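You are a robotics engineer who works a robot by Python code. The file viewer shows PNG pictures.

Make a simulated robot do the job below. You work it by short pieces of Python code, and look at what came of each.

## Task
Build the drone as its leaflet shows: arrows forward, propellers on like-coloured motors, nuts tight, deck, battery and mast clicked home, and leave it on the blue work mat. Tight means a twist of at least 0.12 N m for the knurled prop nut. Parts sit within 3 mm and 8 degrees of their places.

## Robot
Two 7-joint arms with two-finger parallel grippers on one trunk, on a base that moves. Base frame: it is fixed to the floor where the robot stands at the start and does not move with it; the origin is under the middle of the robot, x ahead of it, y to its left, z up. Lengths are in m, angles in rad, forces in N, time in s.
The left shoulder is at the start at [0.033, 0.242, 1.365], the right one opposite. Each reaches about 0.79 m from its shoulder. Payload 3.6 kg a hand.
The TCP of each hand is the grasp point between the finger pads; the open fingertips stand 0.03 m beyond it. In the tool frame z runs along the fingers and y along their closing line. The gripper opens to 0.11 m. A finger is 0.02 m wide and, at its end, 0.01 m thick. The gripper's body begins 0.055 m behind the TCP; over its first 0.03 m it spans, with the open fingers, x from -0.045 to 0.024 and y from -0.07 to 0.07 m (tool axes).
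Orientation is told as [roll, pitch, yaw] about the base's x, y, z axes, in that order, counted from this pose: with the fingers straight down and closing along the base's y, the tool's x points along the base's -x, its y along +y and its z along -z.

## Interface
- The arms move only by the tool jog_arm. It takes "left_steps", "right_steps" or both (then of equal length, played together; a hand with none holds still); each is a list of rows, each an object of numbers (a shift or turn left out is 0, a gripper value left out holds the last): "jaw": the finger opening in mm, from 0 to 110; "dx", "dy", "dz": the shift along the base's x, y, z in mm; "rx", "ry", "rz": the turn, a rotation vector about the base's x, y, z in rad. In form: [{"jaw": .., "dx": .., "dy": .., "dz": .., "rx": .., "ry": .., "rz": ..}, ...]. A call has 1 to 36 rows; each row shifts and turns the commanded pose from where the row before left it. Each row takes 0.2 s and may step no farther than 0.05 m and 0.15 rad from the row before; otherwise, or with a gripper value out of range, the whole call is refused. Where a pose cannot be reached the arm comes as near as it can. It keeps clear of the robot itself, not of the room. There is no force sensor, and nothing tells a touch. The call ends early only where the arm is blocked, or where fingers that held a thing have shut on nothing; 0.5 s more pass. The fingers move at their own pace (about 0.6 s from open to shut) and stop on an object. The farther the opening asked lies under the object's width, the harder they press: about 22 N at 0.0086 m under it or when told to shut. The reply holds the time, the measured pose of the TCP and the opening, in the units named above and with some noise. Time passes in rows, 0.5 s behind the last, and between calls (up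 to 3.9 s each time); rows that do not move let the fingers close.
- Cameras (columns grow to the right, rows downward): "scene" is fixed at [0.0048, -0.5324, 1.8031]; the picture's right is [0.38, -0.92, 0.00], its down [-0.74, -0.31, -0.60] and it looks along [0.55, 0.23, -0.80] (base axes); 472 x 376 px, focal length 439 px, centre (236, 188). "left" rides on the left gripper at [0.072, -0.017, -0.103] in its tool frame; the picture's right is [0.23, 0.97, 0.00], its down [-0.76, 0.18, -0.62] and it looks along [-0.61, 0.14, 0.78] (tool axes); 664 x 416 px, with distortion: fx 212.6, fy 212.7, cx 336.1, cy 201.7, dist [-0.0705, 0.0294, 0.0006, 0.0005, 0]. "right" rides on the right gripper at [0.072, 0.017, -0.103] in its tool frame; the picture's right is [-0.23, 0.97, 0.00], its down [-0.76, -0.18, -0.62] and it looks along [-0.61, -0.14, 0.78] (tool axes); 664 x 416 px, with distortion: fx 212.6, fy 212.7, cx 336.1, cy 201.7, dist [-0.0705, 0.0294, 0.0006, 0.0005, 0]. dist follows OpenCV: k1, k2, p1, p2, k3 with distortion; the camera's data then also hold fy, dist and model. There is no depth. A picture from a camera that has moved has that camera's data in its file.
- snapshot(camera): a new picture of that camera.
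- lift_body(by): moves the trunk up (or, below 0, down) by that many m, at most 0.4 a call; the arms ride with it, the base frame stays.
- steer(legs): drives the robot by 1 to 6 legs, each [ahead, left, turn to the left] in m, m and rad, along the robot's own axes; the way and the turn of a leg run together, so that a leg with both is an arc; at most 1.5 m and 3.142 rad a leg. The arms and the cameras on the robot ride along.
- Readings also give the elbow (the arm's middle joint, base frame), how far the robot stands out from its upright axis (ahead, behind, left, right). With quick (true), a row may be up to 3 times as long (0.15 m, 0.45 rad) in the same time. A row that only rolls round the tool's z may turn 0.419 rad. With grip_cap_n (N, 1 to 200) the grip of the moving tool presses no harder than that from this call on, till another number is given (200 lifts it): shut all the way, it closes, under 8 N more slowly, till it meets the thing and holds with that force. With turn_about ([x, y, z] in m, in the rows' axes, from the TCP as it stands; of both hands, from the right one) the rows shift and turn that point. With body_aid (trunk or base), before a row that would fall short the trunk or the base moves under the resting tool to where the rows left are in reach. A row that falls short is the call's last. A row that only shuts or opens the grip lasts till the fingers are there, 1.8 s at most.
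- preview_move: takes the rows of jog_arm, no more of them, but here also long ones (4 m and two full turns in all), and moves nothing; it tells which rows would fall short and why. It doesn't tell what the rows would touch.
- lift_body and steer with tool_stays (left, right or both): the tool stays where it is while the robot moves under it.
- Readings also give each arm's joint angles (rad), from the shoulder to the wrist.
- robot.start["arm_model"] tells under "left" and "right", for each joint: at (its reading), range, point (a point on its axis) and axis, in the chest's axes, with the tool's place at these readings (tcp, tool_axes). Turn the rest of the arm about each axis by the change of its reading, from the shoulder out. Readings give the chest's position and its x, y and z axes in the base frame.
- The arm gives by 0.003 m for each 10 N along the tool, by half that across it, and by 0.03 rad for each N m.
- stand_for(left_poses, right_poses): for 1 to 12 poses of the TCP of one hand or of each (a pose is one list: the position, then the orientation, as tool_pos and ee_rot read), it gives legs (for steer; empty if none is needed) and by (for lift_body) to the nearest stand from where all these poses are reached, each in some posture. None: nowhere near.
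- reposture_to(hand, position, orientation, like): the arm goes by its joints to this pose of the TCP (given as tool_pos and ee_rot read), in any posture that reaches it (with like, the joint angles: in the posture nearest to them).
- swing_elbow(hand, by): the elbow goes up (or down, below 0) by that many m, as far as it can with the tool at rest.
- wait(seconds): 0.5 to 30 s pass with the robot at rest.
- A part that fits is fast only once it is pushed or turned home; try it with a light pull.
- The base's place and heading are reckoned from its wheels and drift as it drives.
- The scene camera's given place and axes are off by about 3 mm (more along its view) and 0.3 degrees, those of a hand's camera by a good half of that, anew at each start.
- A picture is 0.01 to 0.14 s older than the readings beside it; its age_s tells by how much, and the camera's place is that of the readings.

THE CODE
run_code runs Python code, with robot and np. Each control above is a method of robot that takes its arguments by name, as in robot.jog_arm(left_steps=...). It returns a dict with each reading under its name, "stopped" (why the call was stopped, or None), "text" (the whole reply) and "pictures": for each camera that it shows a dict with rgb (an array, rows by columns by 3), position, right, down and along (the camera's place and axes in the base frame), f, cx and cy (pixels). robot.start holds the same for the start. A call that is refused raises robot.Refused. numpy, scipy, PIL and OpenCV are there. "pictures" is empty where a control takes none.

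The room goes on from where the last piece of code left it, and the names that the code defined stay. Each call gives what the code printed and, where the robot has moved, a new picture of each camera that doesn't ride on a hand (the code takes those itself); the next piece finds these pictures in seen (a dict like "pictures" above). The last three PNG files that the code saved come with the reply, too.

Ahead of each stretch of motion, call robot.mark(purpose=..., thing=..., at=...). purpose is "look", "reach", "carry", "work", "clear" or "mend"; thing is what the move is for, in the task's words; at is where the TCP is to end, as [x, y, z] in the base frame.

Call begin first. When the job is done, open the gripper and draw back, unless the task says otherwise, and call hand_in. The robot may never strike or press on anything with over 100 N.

Request:
begin()

```text
The code runs in /workdir/runs/start0.
time_s: 0.0
left_tool_pos: [0.3457, -0.044, 1.1449]
left_ee_rot: [-0.001, 0.001, -0.001]
left_width: 0.1101
left_joint angles: [1.412, 0.101, -1.473, 1.775, 2.1, -2.077, 2.358]
left_elbow: [0.3421, 0.2434, 1.3064]
right_tool_pos: [0.2461, -0.3295, 1.0848]
right_ee_rot: [-0.001, 0.001, 0.001]
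right_width: 0.1101
right_joint angles: [-0.134, 0.831, 0.094, 2.496, 2.845, 2.861, 2.524]
right_elbow: [0.0284, -0.4753, 1.1556]
trunk travel left (down, up): [-0.479, 0.284]
robot x, y, heading: [-0.0001, 0.0001, -0.0]
stands out: [0.415, 0.28, 0.308, 0.552]
chest position: [0.0136, -0.0001, 1.3656]
chest axes: [[0.9994, 0.0, -0.0354], [0.0, 1.0, 0.0002], [0.0354, -0.0002, 0.9994]]
at 0 s; pictures: scene
```

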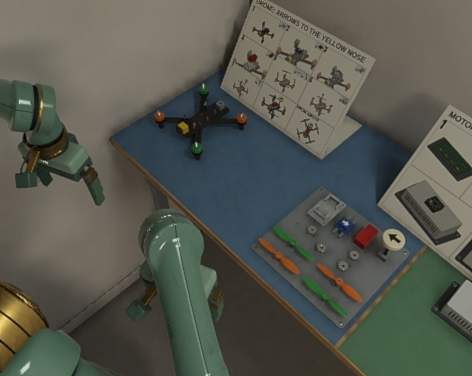

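```python
import cv2
from PIL import Image
print(robot.start.keys())
print(robot.start['text'])
print(robot.start['arm_model'])
def save(img,name,s=1,crop=None):
    if crop is not None:
        x0,y0,x1,y1=crop; img=img[y0:y1,x0:x1]
    if s!=1: img=cv2.resize(img,None,fx=s,fy=s,interpolation=cv2.INTER_CUBIC)
    Image.fromarray(np.clip(img,0,255).astype(np.uint8)).save(name)
P={}
for c in ['scene','left','right']:
    r=robot.snapshot(camera=c)
    P[c]=r['pictures'][c]
    print({k:v for k,v in P[c].items() if k!='rgb'})
save(P['scene']['rgb'],'scene.png',3)
save(P['left']['rgb'],'left.png',2)
save(P['right']['rgb'],'right.png',2)
```

```text
dict_keys(['stopped', 'text', 'time_s', 'left_tool_pos', 'left_ee_rot', 'left_width', 'left_joint angles', 'left_elbow', 'right_tool_pos', 'right_ee_rot', 'right_width', 'right_joint angles', 'right_elbow', 'trunk travel left (down, up)', 'robot x, y, heading', 'stands out', 'chest position', 'chest axes', 'pictures', 'arm_model'])
time_s: 0.0
left_tool_pos: [0.3457, -0.044, 1.1449]
left_ee_rot: [-0.001, 0.001, -0.001]
left_width: 0.1101
left_joint angles: [1.412, 0.101, -1.473, 1.775, 2.1, -2.077, 2.358]
left_elbow: [0.3421, 0.2434, 1.3064]
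right_tool_pos: [0.2461, -0.3295, 1.0848]
right_ee_rot: [-0.001, 0.001, 0.001]
right_width: 0.1101
right_joint angles: [-0.134, 0.831, 0.094, 2.496, 2.845, 2.861, 2.524]
right_elbow: [0.0284, -0.4753, 1.1556]
trunk travel left (down, up): [-0.479, 0.284]
robot x, y, heading: [-0.0001, 0.0001, -0.0]
stands out: [0.415, 0.28, 0.308, 0.552]
chest position: [0.0136, -0.0001, 1.3656]
chest axes: [[0.9994, 0.0, -0.0354], [0.0, 1.0, 0.0002], [0.0354, -0.0002, 0.9994]]
{'left': {'at': [1.41145, 0.10123, -1.47323, 1.77483, 2.09998, -2.07694, 2.35811], 'range': [[-1.15192, 2.96706], [-0.40143, 2.56563], [-2.56563, 2.56563], [0.03491, 2.51327], [-2.86234, 2.86234], [-2.86234, 2.86234], [-3.00197, 3.00197]], 'point': [[0.0196, 0.1739, 0.0002], [0.0196, 0.2419, 0.0002], [0.1115, 0.2514, -0.0145], [0.3294, 0.2446, -0.0466], [0.3501, 0.1504, -0.0404], [0.3332, -0.0435, -0.0187], [0.3351, -0.0435, -0.0737]], 'axis': [[0.0, -1.0, 0.0002], [0.1583, 0.0002, 0.9874], [-0.9823, -0.1011, 0.1575], [-0.1478, -0.097, -0.9842], [0.0866, 0.9901, -0.1106], [-0.6285, 0.6136, 0.478], [-0.0355, 0.0003, 0.9994]], 'slides': [False, False, False, False, False, False, False], 'tcp': [0.3399, -0.0436, -0.2086], 'tool_axes': [[-0.9994, -0.0002, -0.0355], [-0.0002, 1.0, -0.0003], [0.0355, -0.0003, -0.9994]]}, 'right': {'at': [-0.13404, 0.83147, 0.09407, 2.49547, 2.84419, 2.86007, 2.52287], 'range': [[-1.15192, 2.96706], [-0.40143, 2.56563], [-2.56563, 2.56563], [0.03491, 2.51327], [-2.86234, 2.86234], [-2.86234, 2.86234], [-3.00197, 3.00197]], 'point': [[0.0196, -0.1734, 0.0003], [0.0196, -0.2415, 0.0003], [0.0111, -0.3106, -0.0622], [0.0206, -0.4739, -0.2099], [0.1041, -0.4375, -0.1775], [0.2355, -0.3294, -0.0806], [0.2375, -0.3294, -0.1356]], 'axis': [[0.0, -1.0, 0.0002], [-0.9911, 0.0, 0.1333], [-0.0898,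 -0.7391, -0.6676], [0.0049, -0.6707, 0.7418], [0.6713, 0.5519, 0.4946], [0.5198, 0.7056, -0.4816], [0.0357, 0.0004, -0.9994]], 'slides': [False, False, False, False, False, False, False], 'tcp': [0.2423, -0.3293, -0.2705], 'tool_axes': [[-0.9994, 0.0001, -0.0357], [0.0001, 1.0, 0.0004], [0.0357, 0.0004, -0.9994]]}}
{'position': array([ 0.0048, -0.5324,  1.8031]), 'right': array([ 0.3829, -0.9238,  0.    ]), 'down': array([-0.7412, -0.3072, -0.5969]), 'along': array([ 0.5514,  0.2285, -0.8024]), 'f': 439.4, 'cx': 236.0, 'cy': 188.0, 'age_s': 0.03}
{'position': array([ 0.2727, -0.0617,  1.2477]), 'right': array([-2.266e-01,  9.740e-01,  6.000e-04]), 'down': array([0.7613, 0.1768, 0.6239]), 'along': array([ 0.6075,  0.1417, -0.7816]), 'f': 212.6, 'cx': 336.1, 'cy': 201.7, 'fy': 212.7, 'dist': array([-0.0705,  0.0294,  0.0006,  0.0005,  0.    ]), 'model': 'radial', 'age_s': 0.024}
{'position': array([ 0.1731, -0.3142,  1.1894]), 'right': array([0.227 , 0.9739, 0.001 ]), 'down': array([ 0.7613, -0.1782,  0.6235]), 'along': array([ 0.6073, -0.1408, -0.7819]), 'f': 212.6, 'cx': 336.1, 'cy': 201.7, 'fy': 212.7, 'dist': array([-0.0705,  0.0294,  0.0006,  0.0005,  0.    ]), 'model': 'radial', 'age_s': 0.046}
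at 0 s; pictures: scene.png, left.png, right.png
```

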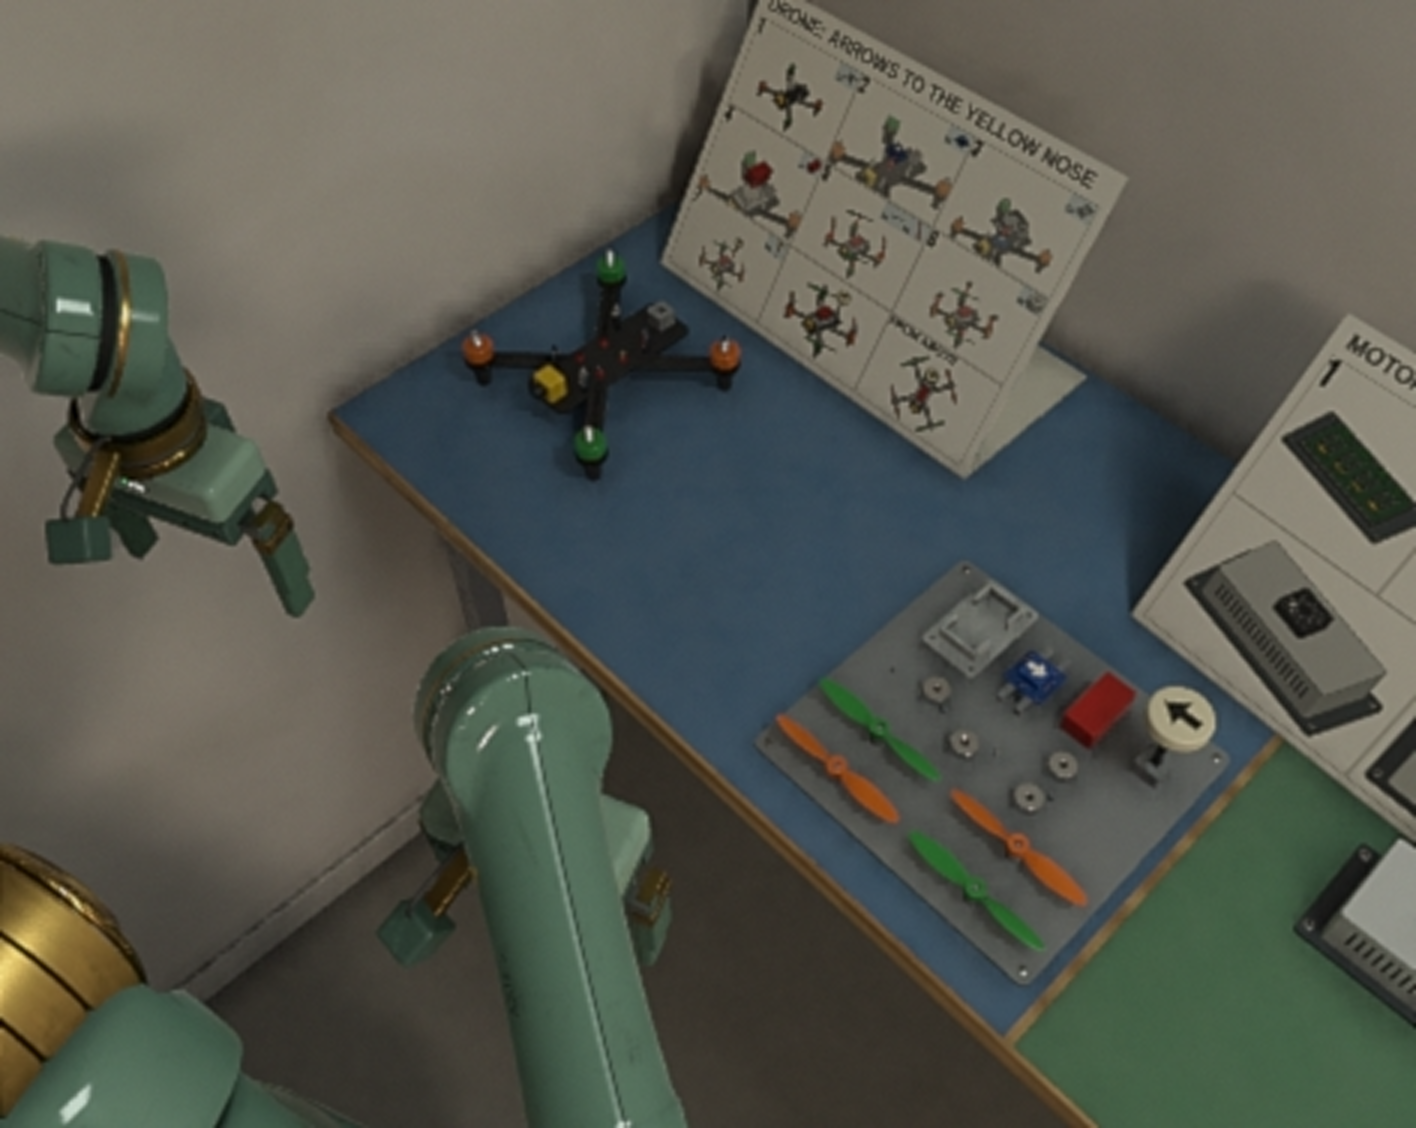

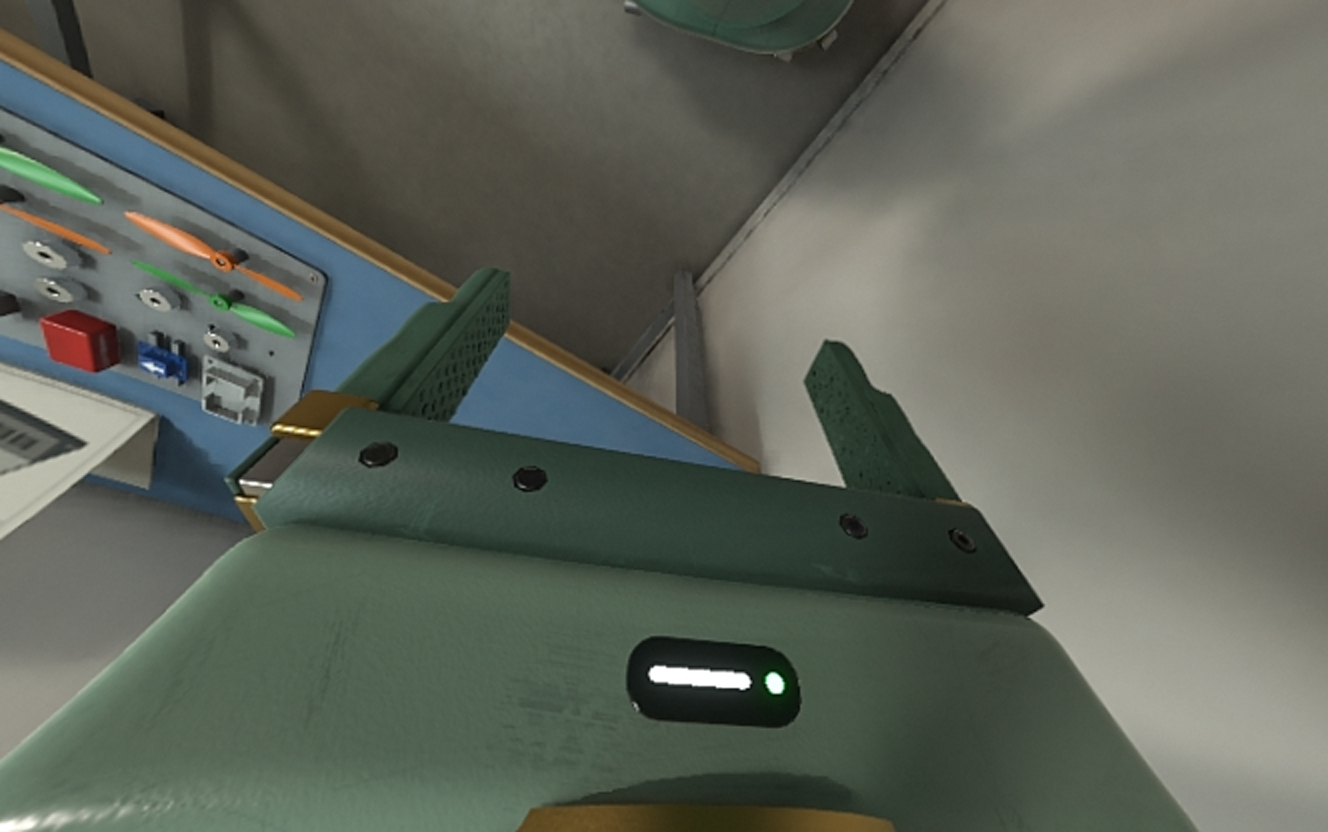

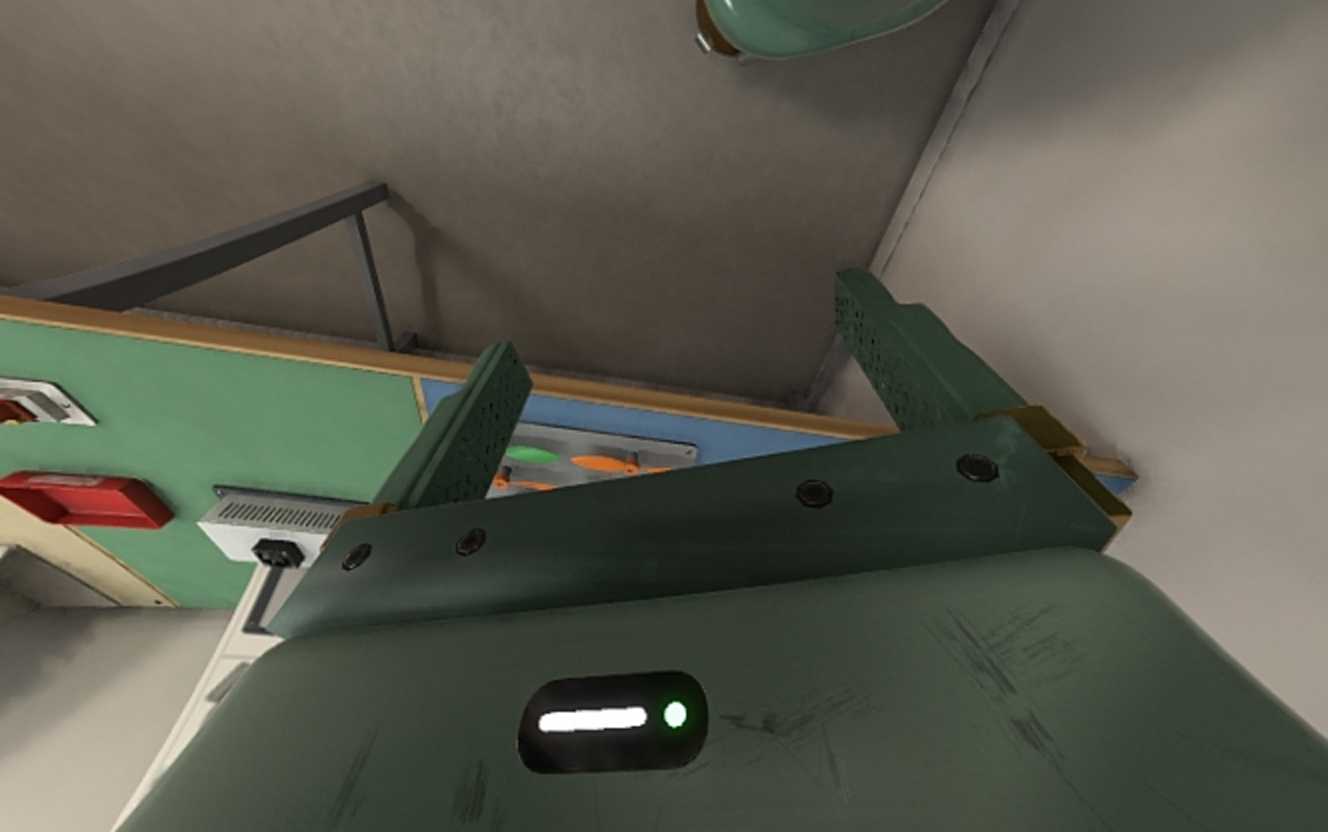

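```python
def snap(c,n=1):
    ims=[]
    for i in range(n):
        r=robot.snapshot(camera=c); p=r['pictures'][c]; ims.append(p['rgb'].astype(np.float32))
    p=dict(p); p['rgb']=np.mean(ims,0); p['r']={k:v for k,v in r.items() if k!='pictures'}
    return p
S0=snap('scene',16)
print(S0['r'])
def enh(img,g=0.8):
    return 255*(np.clip(img,0,255)/255)**g
save(enh(S0['rgb']),'a.png',7,(210,0,385,165))
save(enh(S0['rgb']),'b.png',7,(245,180,420,335))
save(enh(S0['rgb'],0.6),'c.png',10,(145,70,260,170))
```

```text
{'stopped': None, 'text': 'taken', 'taken': ''}
at 0 s; pictures: a.png, b.png, c.png
```

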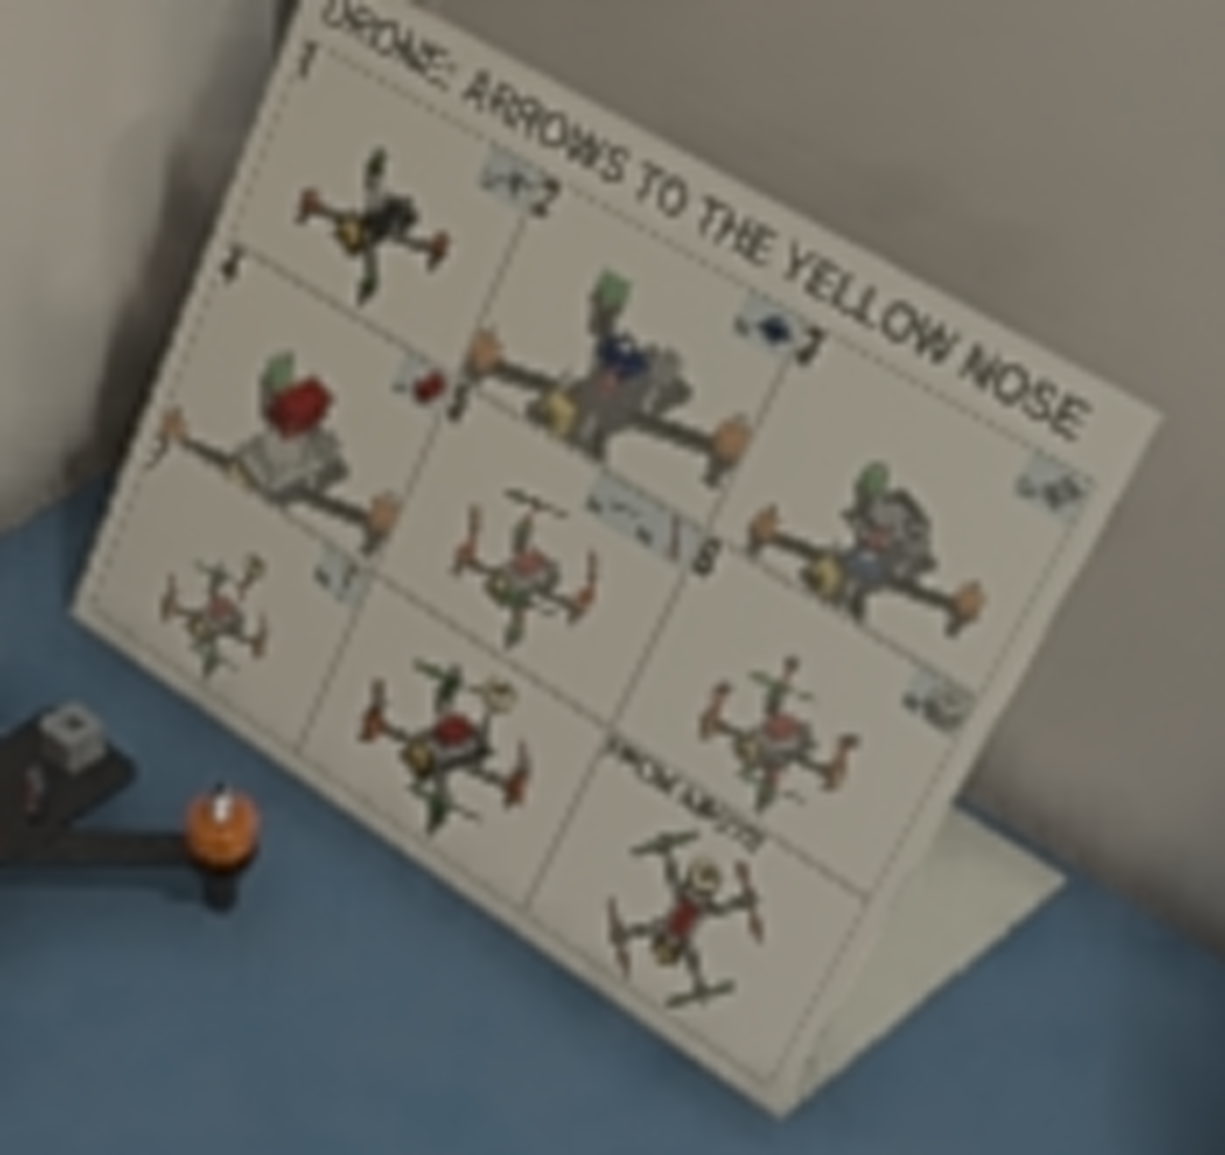

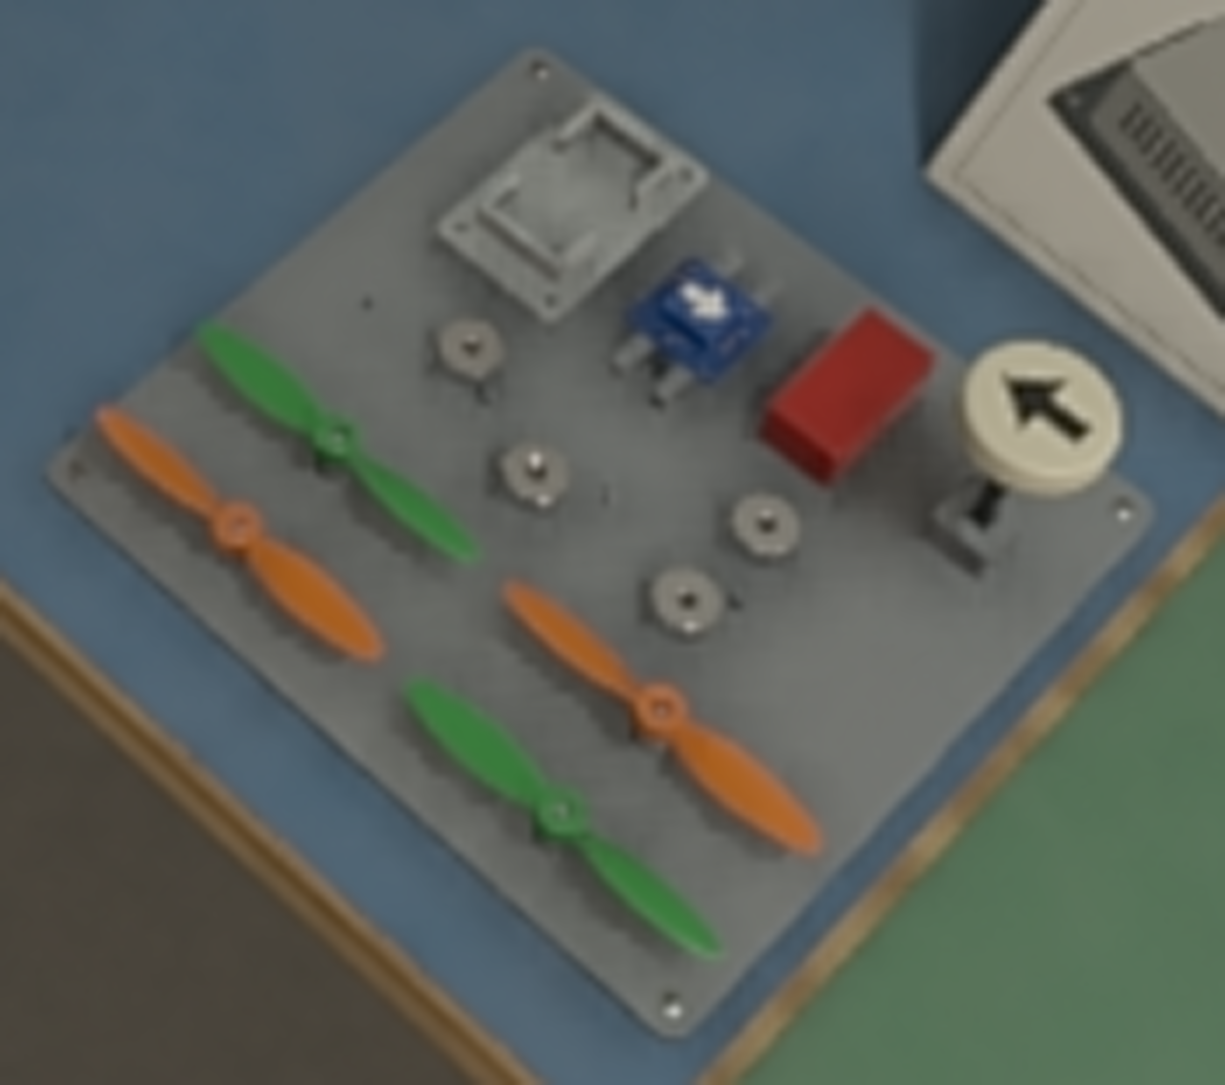

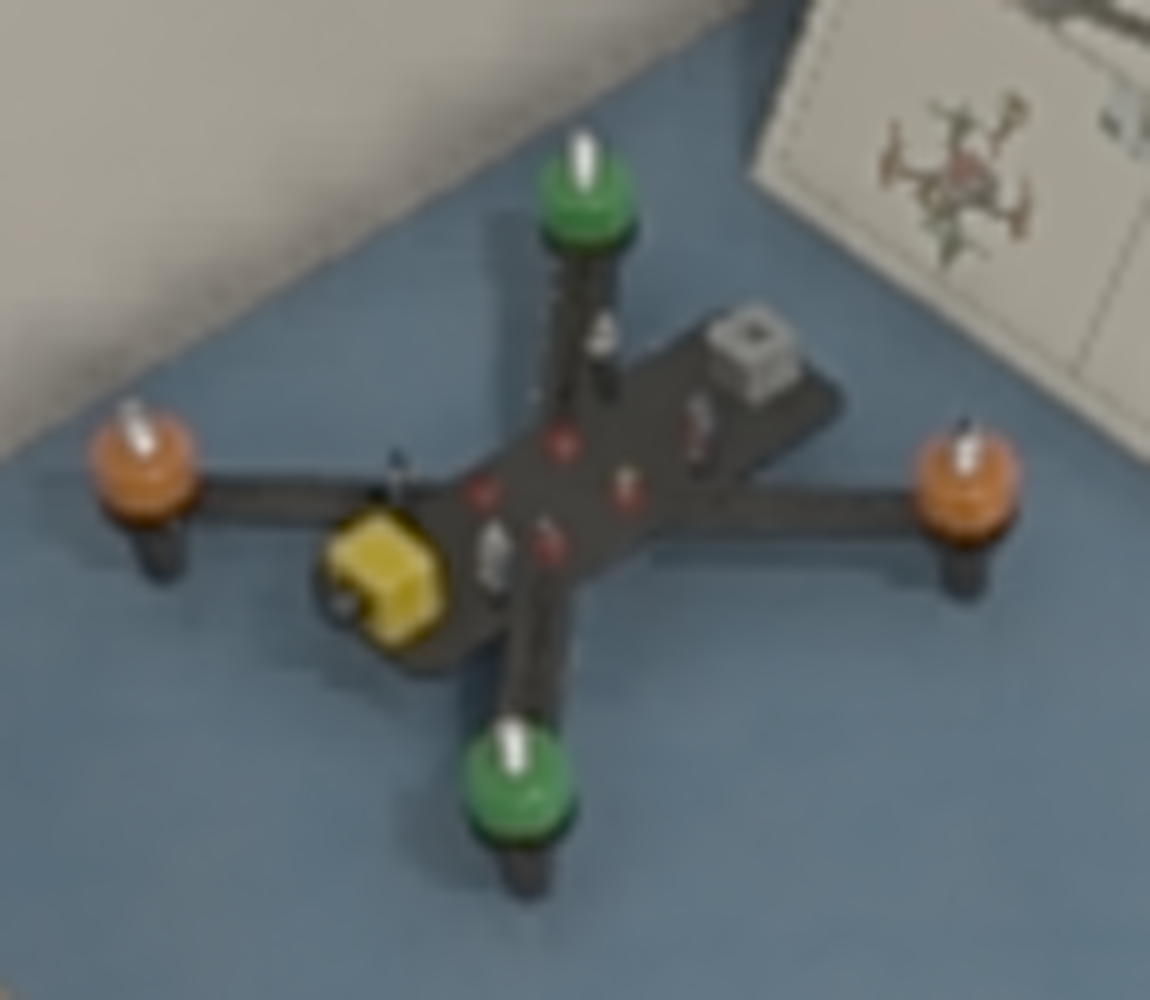

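```python
from scipy.spatial.transform import Rotation as Rot
from scipy.optimize import least_squares
np.set_printoptions(precision=4,suppress=True,linewidth=160)
def camR(p):
    R=np.array([p['right'],p['down'],p['along']],float).T
    u,s,vt=np.linalg.svd(R); return u@vt
def Kd(p):
    K=np.array([[p['f'],0,p['cx']],[0,p.get('fy',p['f']),p['cy']],[0,0,1.]]); d=np.array(p.get('dist',np.zeros(5)),float)
    return K,d
def ray(p,uv):
    K,d=Kd(p)
    n=cv2.undistortPointsIter(np.array(uv,float).reshape(-1,1,2),K,d,None,None,(cv2.TERM_CRITERIA_COUNT|cv2.TERM_CRITERIA_EPS,100,1e-10)).reshape(-1,2)
    v=np.c_[n,np.ones(len(n))]@camR(p).T
    v/=np.linalg.norm(v,axis=1)[:,None]
    return v[0] if np.ndim(uv)==1 else v
def proj(p,X):
    X=np.array(X,float); one=X.ndim==1
    c=(X.reshape(-1,3)-p['position'])@camR(p)
    K,d=Kd(p); x=c[:,0]/c[:,2]; y=c[:,1]/c[:,2]; r2=x*x+y*y
    k=1+d[0]*r2+d[1]*r2*r2+d[4]*r2**3
    xd=x*k+2*d[2]*x*y+d[3]*(r2+2*x*x); yd=y*k+d[2]*(r2+2*y*y)+2*d[3]*x*y
    o=np.c_[K[0,0]*xd+K[0,2],K[1,1]*yd+K[1,2]]
    return o[0] if one else o
def onz(p,uv,z):
    v=ray(p,uv); o=np.array(p['position'])
    t=(z-o[2])/v[...,2]
    return o+v*t[...,None] if v.ndim>1 else o+v*t
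def tri(obs):
    A=np.zeros((3,3));b=np.zeros(3)
    for p,uv in obs:
        v=ray(p,uv); M=np.eye(3)-np.outer(v,v); A+=M; b+=M@p['position']
    X=np.linalg.solve(A,b)
    f=lambda X: np.concatenate([proj(p,X)-np.array(uv) for p,uv in obs])
    s=least_squares(f,X); return s.x,s.fun
L0=snap('left',8); R0=snap('right',8)
def cr(uv,crop,s): return (np.array(uv,float)+0.5)/s-0.5+np.array(crop[:2])
cb=(245,180)
save(L0['rgb'],'a.png',7,(0,50,180,230))
for n,a,b in [('prop o',(236,524),(222,260)),('prop g',(335,437),(221,301)),('nut',(471,347),(217,341)),('nut2',(535,470),(155,298)),('nut3',(687,599),(45,254)),('nut4',(766,524),(53,290)),('screw',(75,467),(314,278))]:
    print(n,tri([(S0,cr(a,cb,7)),(L0,cr(b,(0,0),2))]))
```

```text
prop o (array([ 0.4952, -0.4358,  0.8742]), array([-0.5678,  1.8772, -0.2292,  1.4958]))
prop g (array([ 0.5417, -0.4563,  0.8725]), array([-0.3794,  1.5941, -0.1228,  1.3241]))
nut (array([ 0.5999, -0.489 ,  0.8648]), array([-0.247 ,  1.406 , -0.0426,  1.2309]))
nut2 (array([ 0.5584, -0.5236,  0.8659]), array([-0.458 ,  1.9725, -0.1568,  1.6496]))
nut3 (array([ 0.5314, -0.5839,  0.866 ]), array([-0.4544,  1.6598, -0.1939,  1.2975]))
nut4 (array([ 0.5699, -0.6019,  0.8662]), array([-0.328 ,  1.4225, -0.1212,  1.1567]))
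screw (array([ 0.5069, -0.3742,  0.8532]), array([-0.436 ,  1.4763, -0.168 ,  1.233 ]))
at 0 s; pictures: a.png
```

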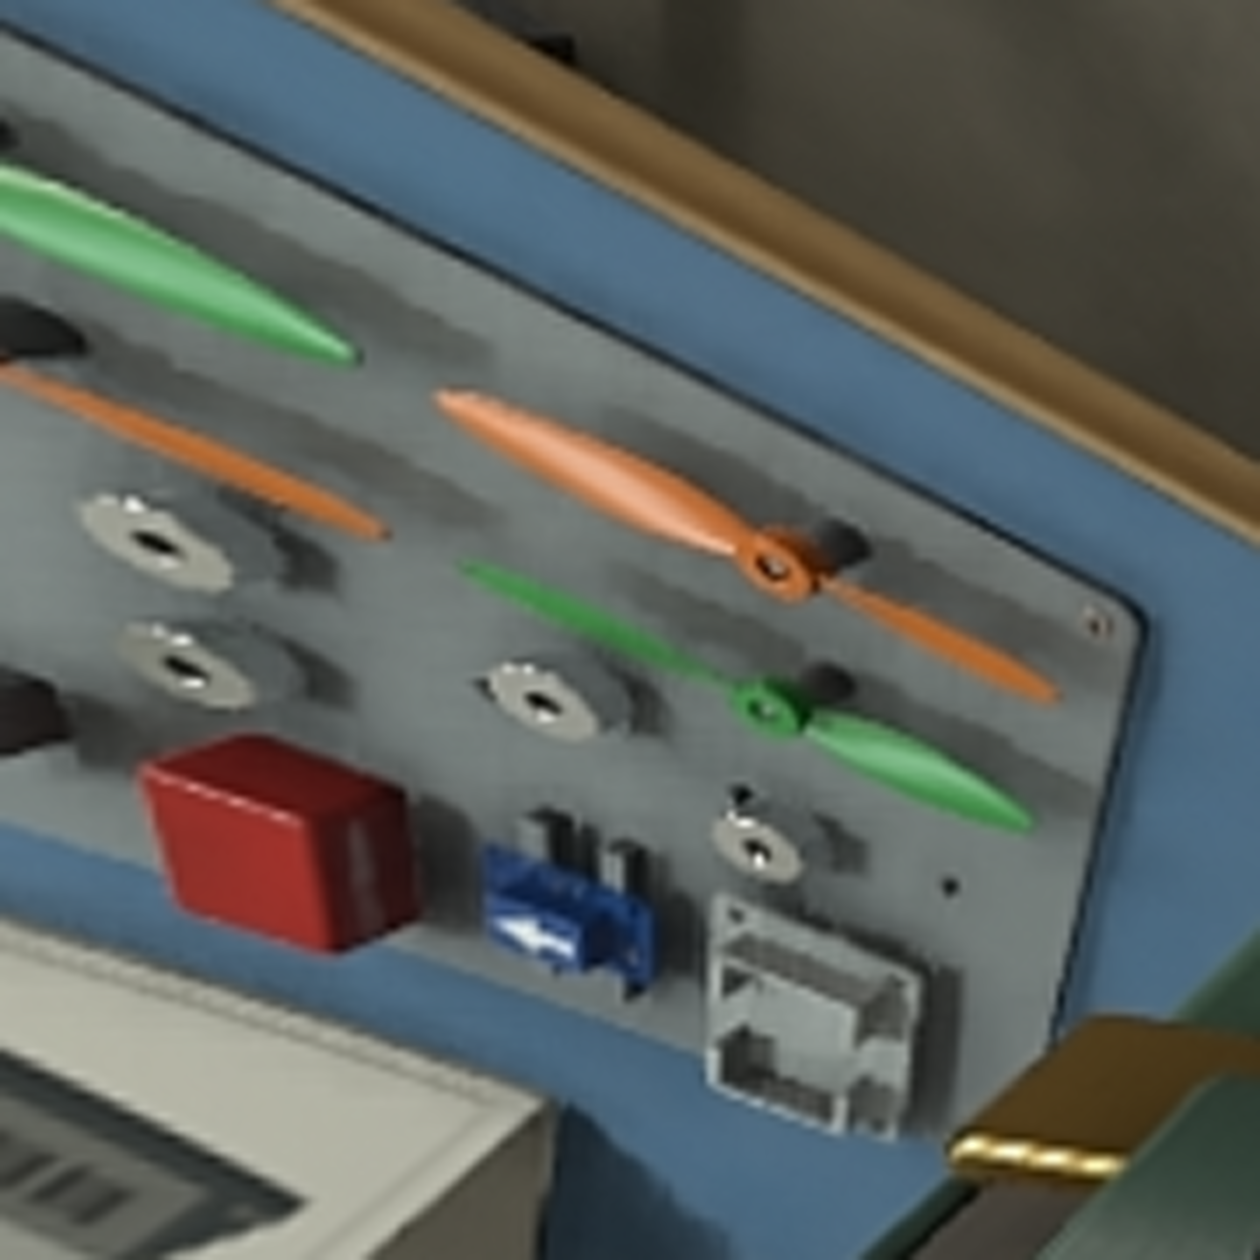

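```python
def ortho(p,z,xr,yr,res=0.001,grid=0.05,g=0.8):
    # image: up = +x, left = +y
    xs=np.arange(xr[1],xr[0],-res); ys=np.arange(yr[1],yr[0],-res)
    Y,X=np.meshgrid(ys,xs)
    W=np.c_[X.ravel(),Y.ravel(),np.full(X.size,z)]
    uv=proj(p,W).reshape(X.shape+(2,)).astype(np.float32)
    im=cv2.remap(np.asarray(p['rgb'],np.float32),uv[...,0],uv[...,1],cv2.INTER_CUBIC)
    im=np.ascontiguousarray(enh(im,g).astype(np.uint8))
    if grid:
        for x in np.arange(np.ceil(xr[0]/grid)*grid,xr[1],grid):
            r=int(round((xr[1]-x)/res)); cv2.line(im,(0,r),(14,r),(255,255,0),1); cv2.putText(im,'%.3f'%x,(16,r+4),0,0.4,(255,255,0),1)
            for y in np.arange(np.ceil(yr[0]/grid)*grid,yr[1],grid):
                c=int(round((yr[1]-y)/res)); cv2.drawMarker(im,(c,r),(255,255,0),cv2.MARKER_CROSS,5,1)
        for y in np.arange(np.ceil(yr[0]/grid)*grid,yr[1],grid):
            c=int(round((yr[1]-y)/res)); cv2.line(im,(c,0),(c,14),(255,255,0),1); cv2.putText(im,'%.3f'%y,(c-20,26),0,0.4,(255,255,0),1)
    return im
save(ortho(S0,0.85,(0.2,1.2),(-1.0,0.3),0.001,0.1),'a.png')
cc=(145,70)
for n,uv in [('gRR',(587,185)),('oFR',(142,450)),('oRL',(965,467)),('gFL',(517,770)),('sock',(755,333)),('nose',(380,550))]:
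    print(n,onz(S0,cr(uv,cc,10),0.90))
for n,uv in [('oFR',(162,565)),('oRL',(963,585)),('gFL',(527,880))]:
    print('foot',n,onz(S0,cr(uv,cc,10),0.85))
print('wall floor', onz(L0,cr((700,290),(0,0),2),0),onz(L0,cr((935,0),(0,0),2),0),onz(R0,cr((1000,0),(0,0),2),0),onz(R0,cr((865,270),(0,0),2),0))
print('legs', onz(L0,cr((685,272),(0,0),2),0),onz(R0,cr((385,190),(0,0),2),0),onz(R0,cr((410,340),(0,0),2),0))
```

```text
gRR [ 0.9416 -0.0348  0.9   ]
oFR [0.7863 0.0361 0.9   ]
oRL [ 0.8719 -0.189   0.9   ]
gFL [ 0.715  -0.1195  0.9   ]
sock [ 0.9006 -0.1095  0.9   ]
nose [ 0.7764 -0.0466  0.9   ]
foot oFR [0.7882 0.0383 0.85  ]
foot oRL [ 0.8731 -0.1883  0.85  ]
foot gFL [ 0.7174 -0.1175  0.85  ]
wall floor [0.7824 0.1446 0.    ] [0.0115 0.4666 0.    ] [0.2045 0.3783 0.    ] [0.7396 0.1285 0.    ]
legs [0.7368 0.0851 0.    ] [ 0.2258 -1.1005  0.    ] [ 0.6411 -1.3035  0.    ]
at 0 s; pictures: a.png
```

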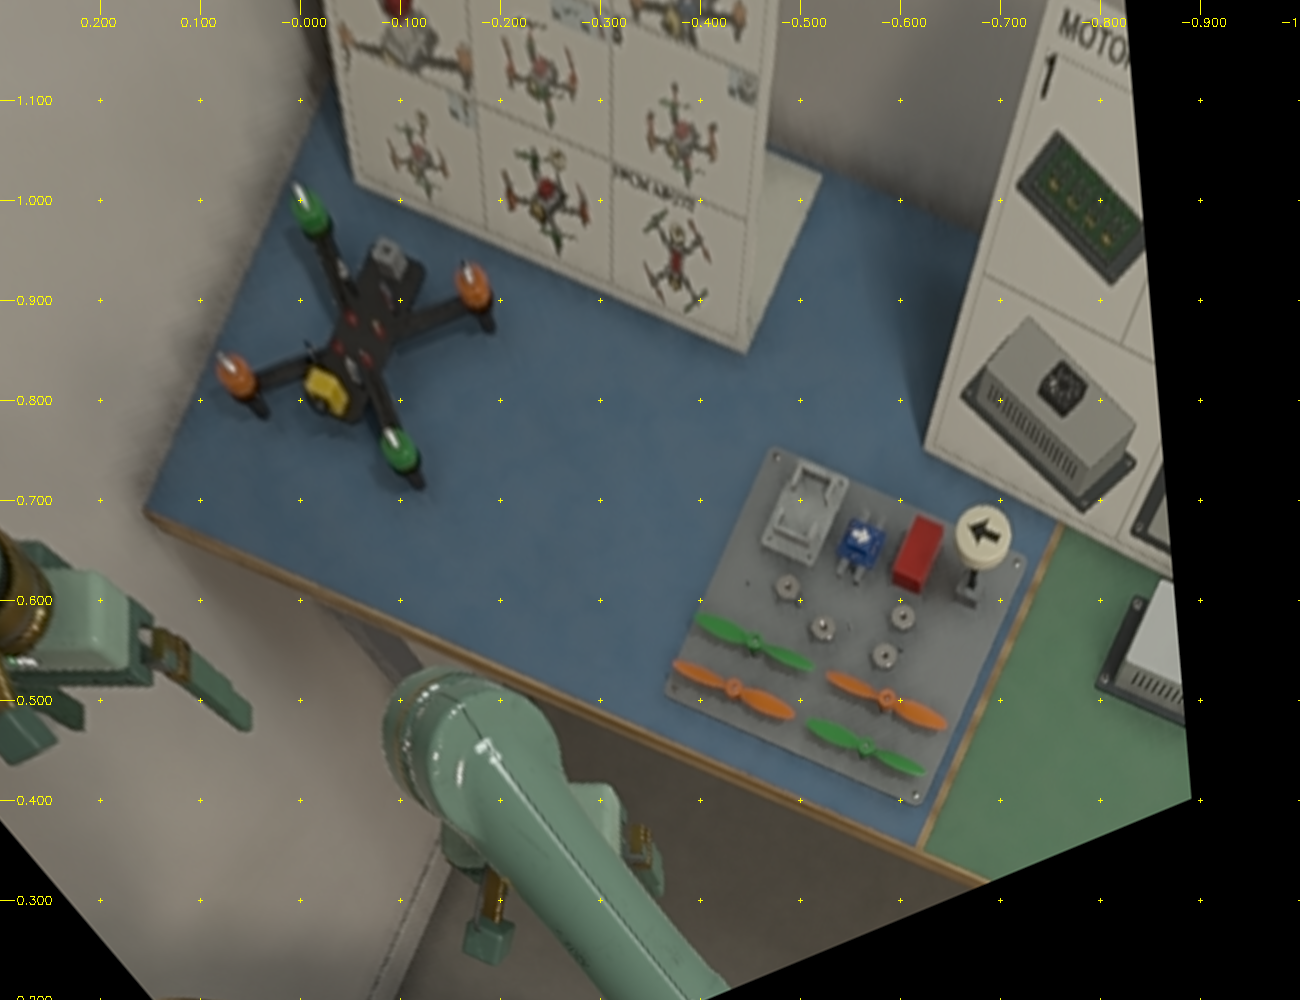

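```python
def o2w(px,py): return np.array([1.2-py*0.001,0.3-px*0.001])
a=o2w(147,511); b=o2w(990,878); d=a-b; print('table ang',np.degrees(np.arctan2(-d[0],d[1])))
print(tri([(L0,cr((630,7),(0,0),2)),(R0,cr((703,43),(0,0),2))]))
for z in [0,0.2,0.4,0.6,0.85]:
    print(z,[ (x,proj(R0,[x,0,z]).round()) for x in [0.1,0.15,0.2,0.25,0.3]])
save(enh(L0['rgb'],0.6),'a.png',6,(280,0,460,60))
save(enh(R0['rgb'],0.6),'b.png',6,(320,0,500,60))
print([m for m in dir(robot) if not m.startswith('_')])
r=robot.preview_move(right_steps=[dict(dx=100,dz=-50,rz=1.0)])
print(r)
```

```text
table ang -23.52589789013468
(array([ 0.1272, -0.2124, -0.4279]), array([ 1.9787, -2.2474, -0.4958,  2.7978]))
0 [(0.1, array([406.,  -5.])), (0.15, array([406.,  11.])), (0.2, array([407.,  26.])), (0.25, array([407.,  39.])), (0.3, array([407.,  52.]))]
0.2 [(0.1, array([422., -15.])), (0.15, array([421.,   5.])), (0.2, array([421.,  23.])), (0.25, array([421.,  40.])), (0.3, array([421.,  55.]))]
0.4 [(0.1, array([448., -32.])), (0.15, array([445.,  -4.])), (0.2, array([444.,  19.])), (0.25, array([442.,  40.])), (0.3, array([441.,  59.]))]
0.6 [(0.1, array([500., -69.])), (0.15, array([489., -23.])), (0.2, array([483.,  12.])), (0.25, array([478.,  41.])), (0.3, array([474.,  67.]))]
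0.85 [(0.1, array([ 907., -436.])), (0.15, array([ 703., -146.])), (0.2, array([625., -27.])), (0.25, array([588.,  39.])), (0.3, array([566.,  85.]))]
['Refused', 'start']
{'stopped': None, 'text': 'every row is in reach', 'every row is in reach': '', 'pictures': {}}
at 0 s; pictures: scene, a.png, b.png
```

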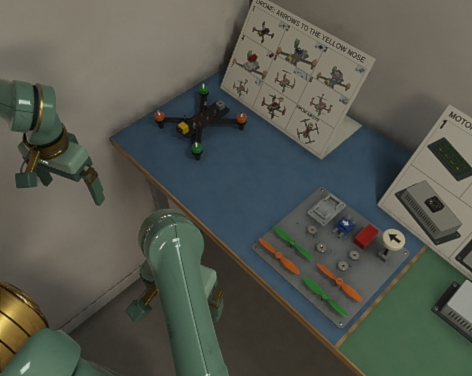

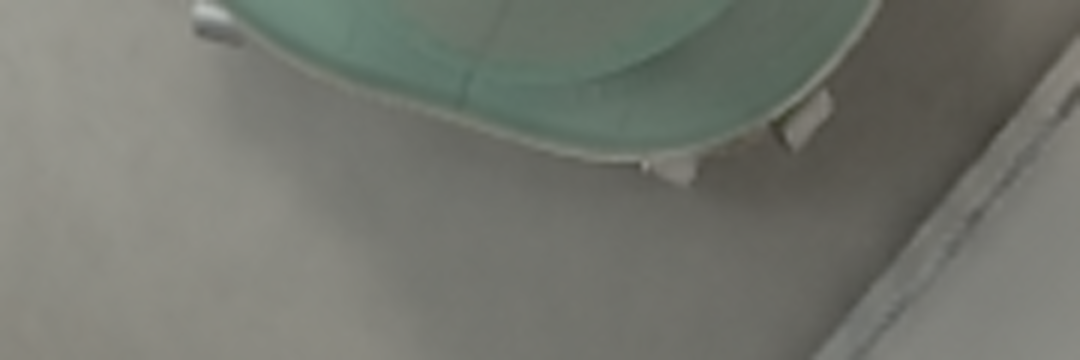

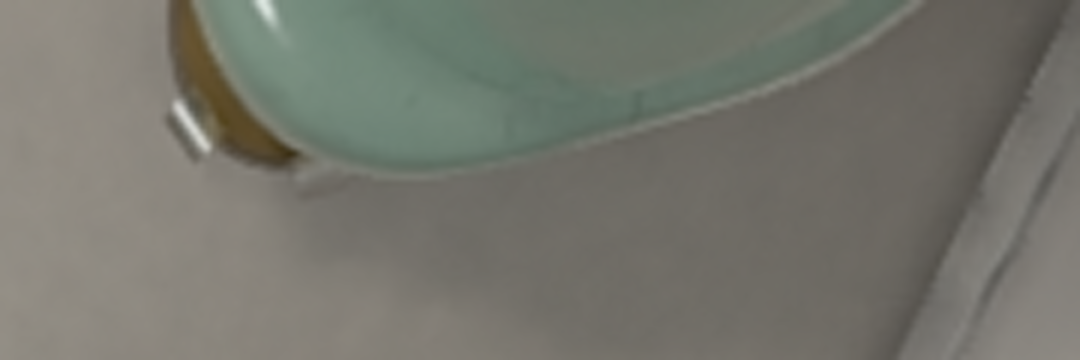

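```python
TH=np.radians(-23.5)
RW=Rot.from_euler('z',TH).as_matrix()   # bench axes -> base axes
def W2B(p): return np.array(p,float)@RW.T
def B2W(p): return np.array(p,float)@RW
R_DOWN=np.diag([-1.,1,-1])
AM=robot.start['arm_model']
def rodr(a,t):
    K=np.array([[0,-a[2],a[1]],[a[2],0,-a[0]],[-a[1],a[0],0]]); return np.eye(3)+np.sin(t)*K+(1-np.cos(t))*K@K
def fk(h,q):
    m=AM[h]; R=np.eye(3); t=np.zeros(3); pts=[]; axs=[]
    for i in range(7):
        a=np.array(m['axis'][i]); a=a/np.linalg.norm(a); p=np.array(m['point'][i])
        pts.append(R@p+t); axs.append(R@a)
        Ri=rodr(a,q[i]-m['at'][i]); t=t+R@(p-Ri@p); R=R@Ri
    return R@np.array(m['tcp'])+t, R@np.array(m['tool_axes']).T, np.array(pts), np.array(axs)
def jac(h,q):
    p,R,pts,axs=fk(h,q)
    return np.vstack([np.cross(axs,p-pts).T,axs.T]),p,R,pts
def ik_track(h,q,p,R,n=30):
    q=np.array(q,float); rg=np.array(AM[h]['range'])
    for i in range(n*4):
        J,p0,R0_,pts=jac(h,q)
        e=np.r_[p-p0,Rot.from_matrix(R@R0_.T).as_rotvec()]
        if np.linalg.norm(e)<1e-4: break
        s=max(np.linalg.norm(e[:3])/0.02,np.linalg.norm(e[3:])/0.08,1)
        dq=J.T@np.linalg.solve(J@J.T+1e-4*np.eye(6),e/s)
        lim=((q+dq<rg[:,0]+.02)&(dq<0))|((q+dq>rg[:,1]-.02)&(dq>0))
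        if lim.any():
            J[:,lim]=0; dq=J.T@np.linalg.solve(J@J.T+1e-4*np.eye(6),e/s)
        q=np.clip(q+dq,rg[:,0],rg[:,1])
    return q,np.linalg.norm(e)
parts={'deck':((573,205),0.865),'fc':((703,303),0.88),'bat':((848,380),0.885),'mastfoot':((978,520),0.87),
'nutA':((471,347),.866),'nutB':((535,470),.866),'nutC':((687,599),.866),'nutD':((766,524),.866),
'pO1':((236,524),.873),'pG1':((335,437),.873),'pO2':((660,707),.873),'pG2':((560,811),.873)}
for k,(uv,z) in parts.items(): print(k,B2W(onz(S0,cr(uv,cb,7),z)))
for z in [0.91,0.93,0.95]: print('masttop',B2W(onz(S0,cr((1043,408),cb,7),z)))
for n,uv in [('gRR',(587,185)),('oFR',(142,450)),('oRL',(965,467)),('gFL',(517,770)),('sock',(755,333)),('nose',(380,550))]:
    print(n,B2W(onz(S0,cr(uv,cc,10),0.898)))
for n,p in [('corner',(147,511)),('edge',(990,878)),('leafL',(355,183)),('leafR',(747,352)),('leaf2',(925,448))]: print(n,B2W(np.r_[o2w(*p),.85]))
print('wall',B2W([[0.7824,0.1446,0],[0.0115,0.4666,0],[0.2045,0.3783,0],[0.7396,0.1285,0]]))
for y in [-0.15,-0.1,-0.05,0]:
    for z in [0.75,0.85]:
        xs=np.arange(0.1,0.3,0.005); ok=[x for x in xs if (lambda u:0<u[0]<664 and u[1]>0)(proj(R0,[x,y,z]))]; print(y,z,ok[0])
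ps=np.array([np.r_[p['position'],p['right'],p['along']] for p in [robot.snapshot(camera='right')['pictures']['right'] for i in range(20)]])
print(ps.mean(0),ps.std(0)*1000)
```

```text
deck [ 0.8222 -0.1937  0.865 ]
fc [ 0.8129 -0.2567  0.88  ]
bat [ 0.8206 -0.312   0.885 ]
mastfoot [ 0.8171 -0.3728  0.87  ]
nutA [ 0.748  -0.2074  0.866 ]
nutB [ 0.7258 -0.2548  0.866 ]
nutC [ 0.7244 -0.3217  0.866 ]
nutD [ 0.7663 -0.3229  0.866 ]
pO1 [ 0.633  -0.1994  0.873 ]
pG1 [ 0.6824 -0.2003  0.873 ]
pO2 [ 0.6833 -0.3408  0.873 ]
pG2 [ 0.6319 -0.3409  0.873 ]
masttop [ 0.8421 -0.3684  0.91  ]
masttop [ 0.8281 -0.3711  0.93  ]
masttop [ 0.8141 -0.3737  0.95  ]
gRR [0.8789 0.3454 0.898 ]
oFR [0.7078 0.3485 0.898 ]
oRL [0.8764 0.1759 0.898 ]
gFL [0.7044 0.1769 0.898 ]
sock [0.871  0.2604 0.898 ]
nose [0.7317 0.2685 0.898 ]
corner [0.5708 0.415  0.85  ]
edge [ 0.5704 -0.5044  0.85  ]
leafL [0.9546 0.3551 0.85  ]
leafR [ 0.9559 -0.0718  0.85  ]
leaf2 [ 0.9388 -0.2733  0.85  ]
wall [[ 0.6598  0.4446  0.    ]
 [-0.1755  0.4325  0.    ]
 [ 0.0367  0.4285  0.    ]
 [ 0.627   0.4128  0.    ]]
-0.15 0.75 0.16500000000000006
-0.15 0.85 0.17500000000000007
-0.1 0.75 0.17500000000000007
-0.1 0.85 0.19000000000000009
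-0.05 0.75 0.19000000000000009
-0.05 0.85 0.2050000000000001
0 0.75 0.2050000000000001
0 0.85 0.2200000000000001
[ 0.1731 -0.3142  1.1894  0.227   0.9739  0.001   0.6073 -0.1408 -0.7819] [0. 0. 0. 0. 0. 0. 0. 0. 0.]
at 0 s; pictures: none, as the robot has not moved
```

```python
v=B2W(ray(S0,cr((1163,412),(210,0),7))); o=B2W(S0['position']); print('leaflet top right',o+v*(-0.072-o[1])/v[1])
def RT(yaw=0,pitch=0,roll=0):
    # tool rotation in bench axes; pitch>0: fingers lean toward the hand's own 'ahead'; degrees
    return Rot.from_euler('z',yaw,degrees=True).as_matrix()@Rot.from_euler('y',-pitch,degrees=True).as_matrix()@Rot.from_euler('x',roll,degrees=True).as_matrix()@R_DOWN
CA=np.array(robot.start['chest axes']).T
def chestW(u,v,psi,dz=0):
    Rz=Rot.from_euler('z',psi,degrees=True).as_matrix()
    return np.array([u,v,0])+Rz@np.array([0.0136,0,1.3656+dz]),Rz@CA
def simpath(h,q,ch,poses,verbose=True,n=10):
    c,Rc=ch; q=np.array(q,float); out=[]
    for name,p,R in poses:
        p0,R0_,_,_=fk(h,q); p1=Rc.T@(np.array(p)-c); R1=Rc.T@R; rv=Rot.from_matrix(R1@R0_.T).as_rotvec(); ev=-9
        for t in np.linspace(0,1,n+1)[1:]:
            q,e=ik_track(h,q,p0+(p1-p0)*t,Rot.from_rotvec(rv*t).as_matrix()@R0_)
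            el=c+Rc@fk(h,q)[2][3]; ev=max(ev,el[1])
        if verbose: print('%-8s err %.4f'%(name,e),q.round(2),'elbow',el.round(3),'max v %.3f'%ev)
        out.append(q.copy())
    return out
for st in [(0.32,-0.04,15,0),(0.32,-0.04,15,-0.06)]:
    ch=chestW(*st); print(st)
    uc,vc=0.72,-0.01
    simpath('right',robot.start['right_joint angles'],ch,[('fc',(0.813,-0.257,0.9),RT(90)),('fcput',(uc,vc,0.93),RT(0)),('deck',(.822,-.194,.885),RT(0)),('bat',(.82,-.312,.9),RT(0)),
      ('pO1',(.633,-.2,.895),RT(90)),('RL',(uc+.085,vc+.085,.93),RT(45)),('pG2',(.633,-.34,.895),RT(90)),('FL',(uc-.085,vc+.085,.93),RT(45)),('FR',(uc-.085,vc-.085,.93),RT(0)),('mast',(.817,-.373,.965),RT(-45)),('mastput',(uc+.08,vc,1.04),RT(45))])
    simpath('left',robot.start['left_joint angles'],ch,[('look',(0.87,0.15,1.12),RT(0,50)),('pre',(0.79,0.26,1.0),RT(0)),('grab',(0.79,0.26,0.895),RT(0)),('put',(uc,vc,0.895),RT(0)),('park',(0.72,0.25,1.0),RT(0))])
```

```text
leaflet top right [ 1.1    -0.072   1.1181]
(0.32, -0.04, 15, 0)
fc       err 0.0000 [ 0.28  0.37 -0.13  1.47  2.84  2.05  1.23] elbow [ 0.537 -0.346  1.088] max v -0.346
fcput    err 0.0000 [ 0.22 -0.32 -0.2   1.56  2.05  2.27  2.78] elbow [ 0.467 -0.144  1.081] max v -0.144
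deck     err 0.0000 [ 0.35 -0.03  0.16  1.35  2.38  2.04  2.57] elbow [ 0.535 -0.228  1.078] max v -0.154
bat      err 0.0000 [0.29 0.17 0.28 1.43 2.5  2.13 2.37] elbow [ 0.531 -0.297  1.076] max v -0.235
pO1      err 0.0000 [-0.19  0.38 -0.3   2.05  2.71  2.11  1.54] elbow [ 0.406 -0.379  1.074] max v -0.304
RL       err 0.0000 [ 0.7  -0.35 -0.22  0.83  2.4   1.89  2.4 ] elbow [ 0.579 -0.103  1.153] max v -0.103
pG2      err 0.0001 [-0.39  0.31  0.23  2.04  2.84  2.04  1.09] elbow [ 0.348 -0.389  1.085] max v -0.139
FL       err 0.0001 [ 0.13 -0.37 -0.51  1.53  2.06  2.25  2.31] elbow [ 0.433 -0.129  1.083] max v -0.129
FR       err 0.0000 [-0.14 -0.22 -0.21  2.01  1.98  2.39  2.59] elbow [ 0.372 -0.2    1.061] max v -0.139
mast     err 0.0000 [0.36 0.15 0.52 1.57 2.13 2.49 2.66] elbow [ 0.548 -0.293  1.083] max v -0.210
mastput  err 0.0000 [ 0.66 -0.   -0.48  1.49  2.24  2.76  1.96] elbow [ 0.606 -0.199  1.126] max v -0.199
look     err 0.0000 [ 1.14  0.39 -1.34  1.63  0.78 -1.33  1.43] elbow [0.527 0.361 1.237] max v 0.361
pre      err 0.0000 [ 1.17  0.41 -1.39  1.16  1.72 -1.7   1.  ] elbow [0.527 0.368 1.245] max v 0.380
grab     err 0.0000 [ 1.03  0.24 -1.4   0.79  1.55 -1.42  0.72] elbow [0.531 0.316 1.201] max v 0.364
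put      err 0.0000 [ 0.95 -0.13 -1.57  0.99  1.42 -1.55  1.4 ] elbow [0.541 0.197 1.178] max v 0.315
park     err 0.0000 [ 1.12  0.6  -1.43  1.56  1.7  -1.72  1.23] elbow [0.486 0.413 1.241] max v 0.413
(0.32, -0.04, 15, -0.06)
fc       err 0.0000 [ 0.31  0.49 -0.19  1.64  2.84  2.28  1.21] elbow [ 0.552 -0.373  1.045] max v -0.373
fcput    err 0.0000 [ 0.33 -0.13 -0.41  1.71  1.95  2.75  2.64] elbow [ 0.512 -0.184  1.018] max v -0.184
deck     err 0.0000 [0.36 0.06 0.05 1.53 2.29 2.37 2.46] elbow [ 0.543 -0.25   1.02 ] max v -0.193
bat      err 0.0000 [0.29 0.27 0.2  1.59 2.42 2.44 2.27] elbow [ 0.539 -0.324  1.024] max v -0.258
pO1      err 0.0000 [-0.11  0.51 -0.35  2.23  2.68  2.38  1.54] elbow [ 0.439 -0.406  1.027] max v -0.334
RL       err 0.0000 [ 0.71 -0.31 -0.32  1.04  2.33  2.21  2.27] elbow [ 0.585 -0.111  1.092] max v -0.111
pG2      err 0.0001 [-0.41  0.45  0.24  2.22  2.84  2.28  1.1 ] elbow [ 0.36  -0.425  1.042] max v -0.152
FL       err 0.0001 [ 0.3  -0.22 -0.71  1.68  1.99  2.72  2.19] elbow [ 0.488 -0.154  1.021] max v -0.154
FR       err 0.0000 [ 0.18  0.32 -0.64  2.16  2.26  2.84  2.95] elbow [ 0.5   -0.326  1.01 ] max v -0.169
mast     err 0.0000 [0.29 0.52 0.21 1.69 2.45 2.73 2.88] elbow [ 0.547 -0.394  1.052] max v -0.341
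mastput  err 0.0000 [ 0.9   0.21 -0.78  1.56  2.73  2.75  2.3 ] elbow [ 0.667 -0.243  1.121] max v -0.243
look     err 0.0000 [ 1.21  0.39 -1.26  1.69  0.93 -1.48  1.42] elbow [0.535 0.365 1.198] max v 0.365
pre      err 0.0000 [ 1.24  0.45 -1.32  1.28  1.83 -1.88  1.13] elbow [0.527 0.38  1.206] max v 0.386
grab     err 0.0000 [ 1.07  0.35 -1.33  1.04  1.6  -1.63  0.9 ] elbow [0.524 0.348 1.157] max v 0.378
put      err 0.0000 [ 1.02 -0.07 -1.51  1.2   1.52 -1.75  1.56] elbow [0.552 0.22  1.135] max v 0.344
park     err 0.0000 [ 1.18  0.63 -1.34  1.66  1.84 -1.91  1.34] elbow [0.487 0.422 1.2  ] max v 0.422
at 0 s; pictures: none, as the robot has not moved
```

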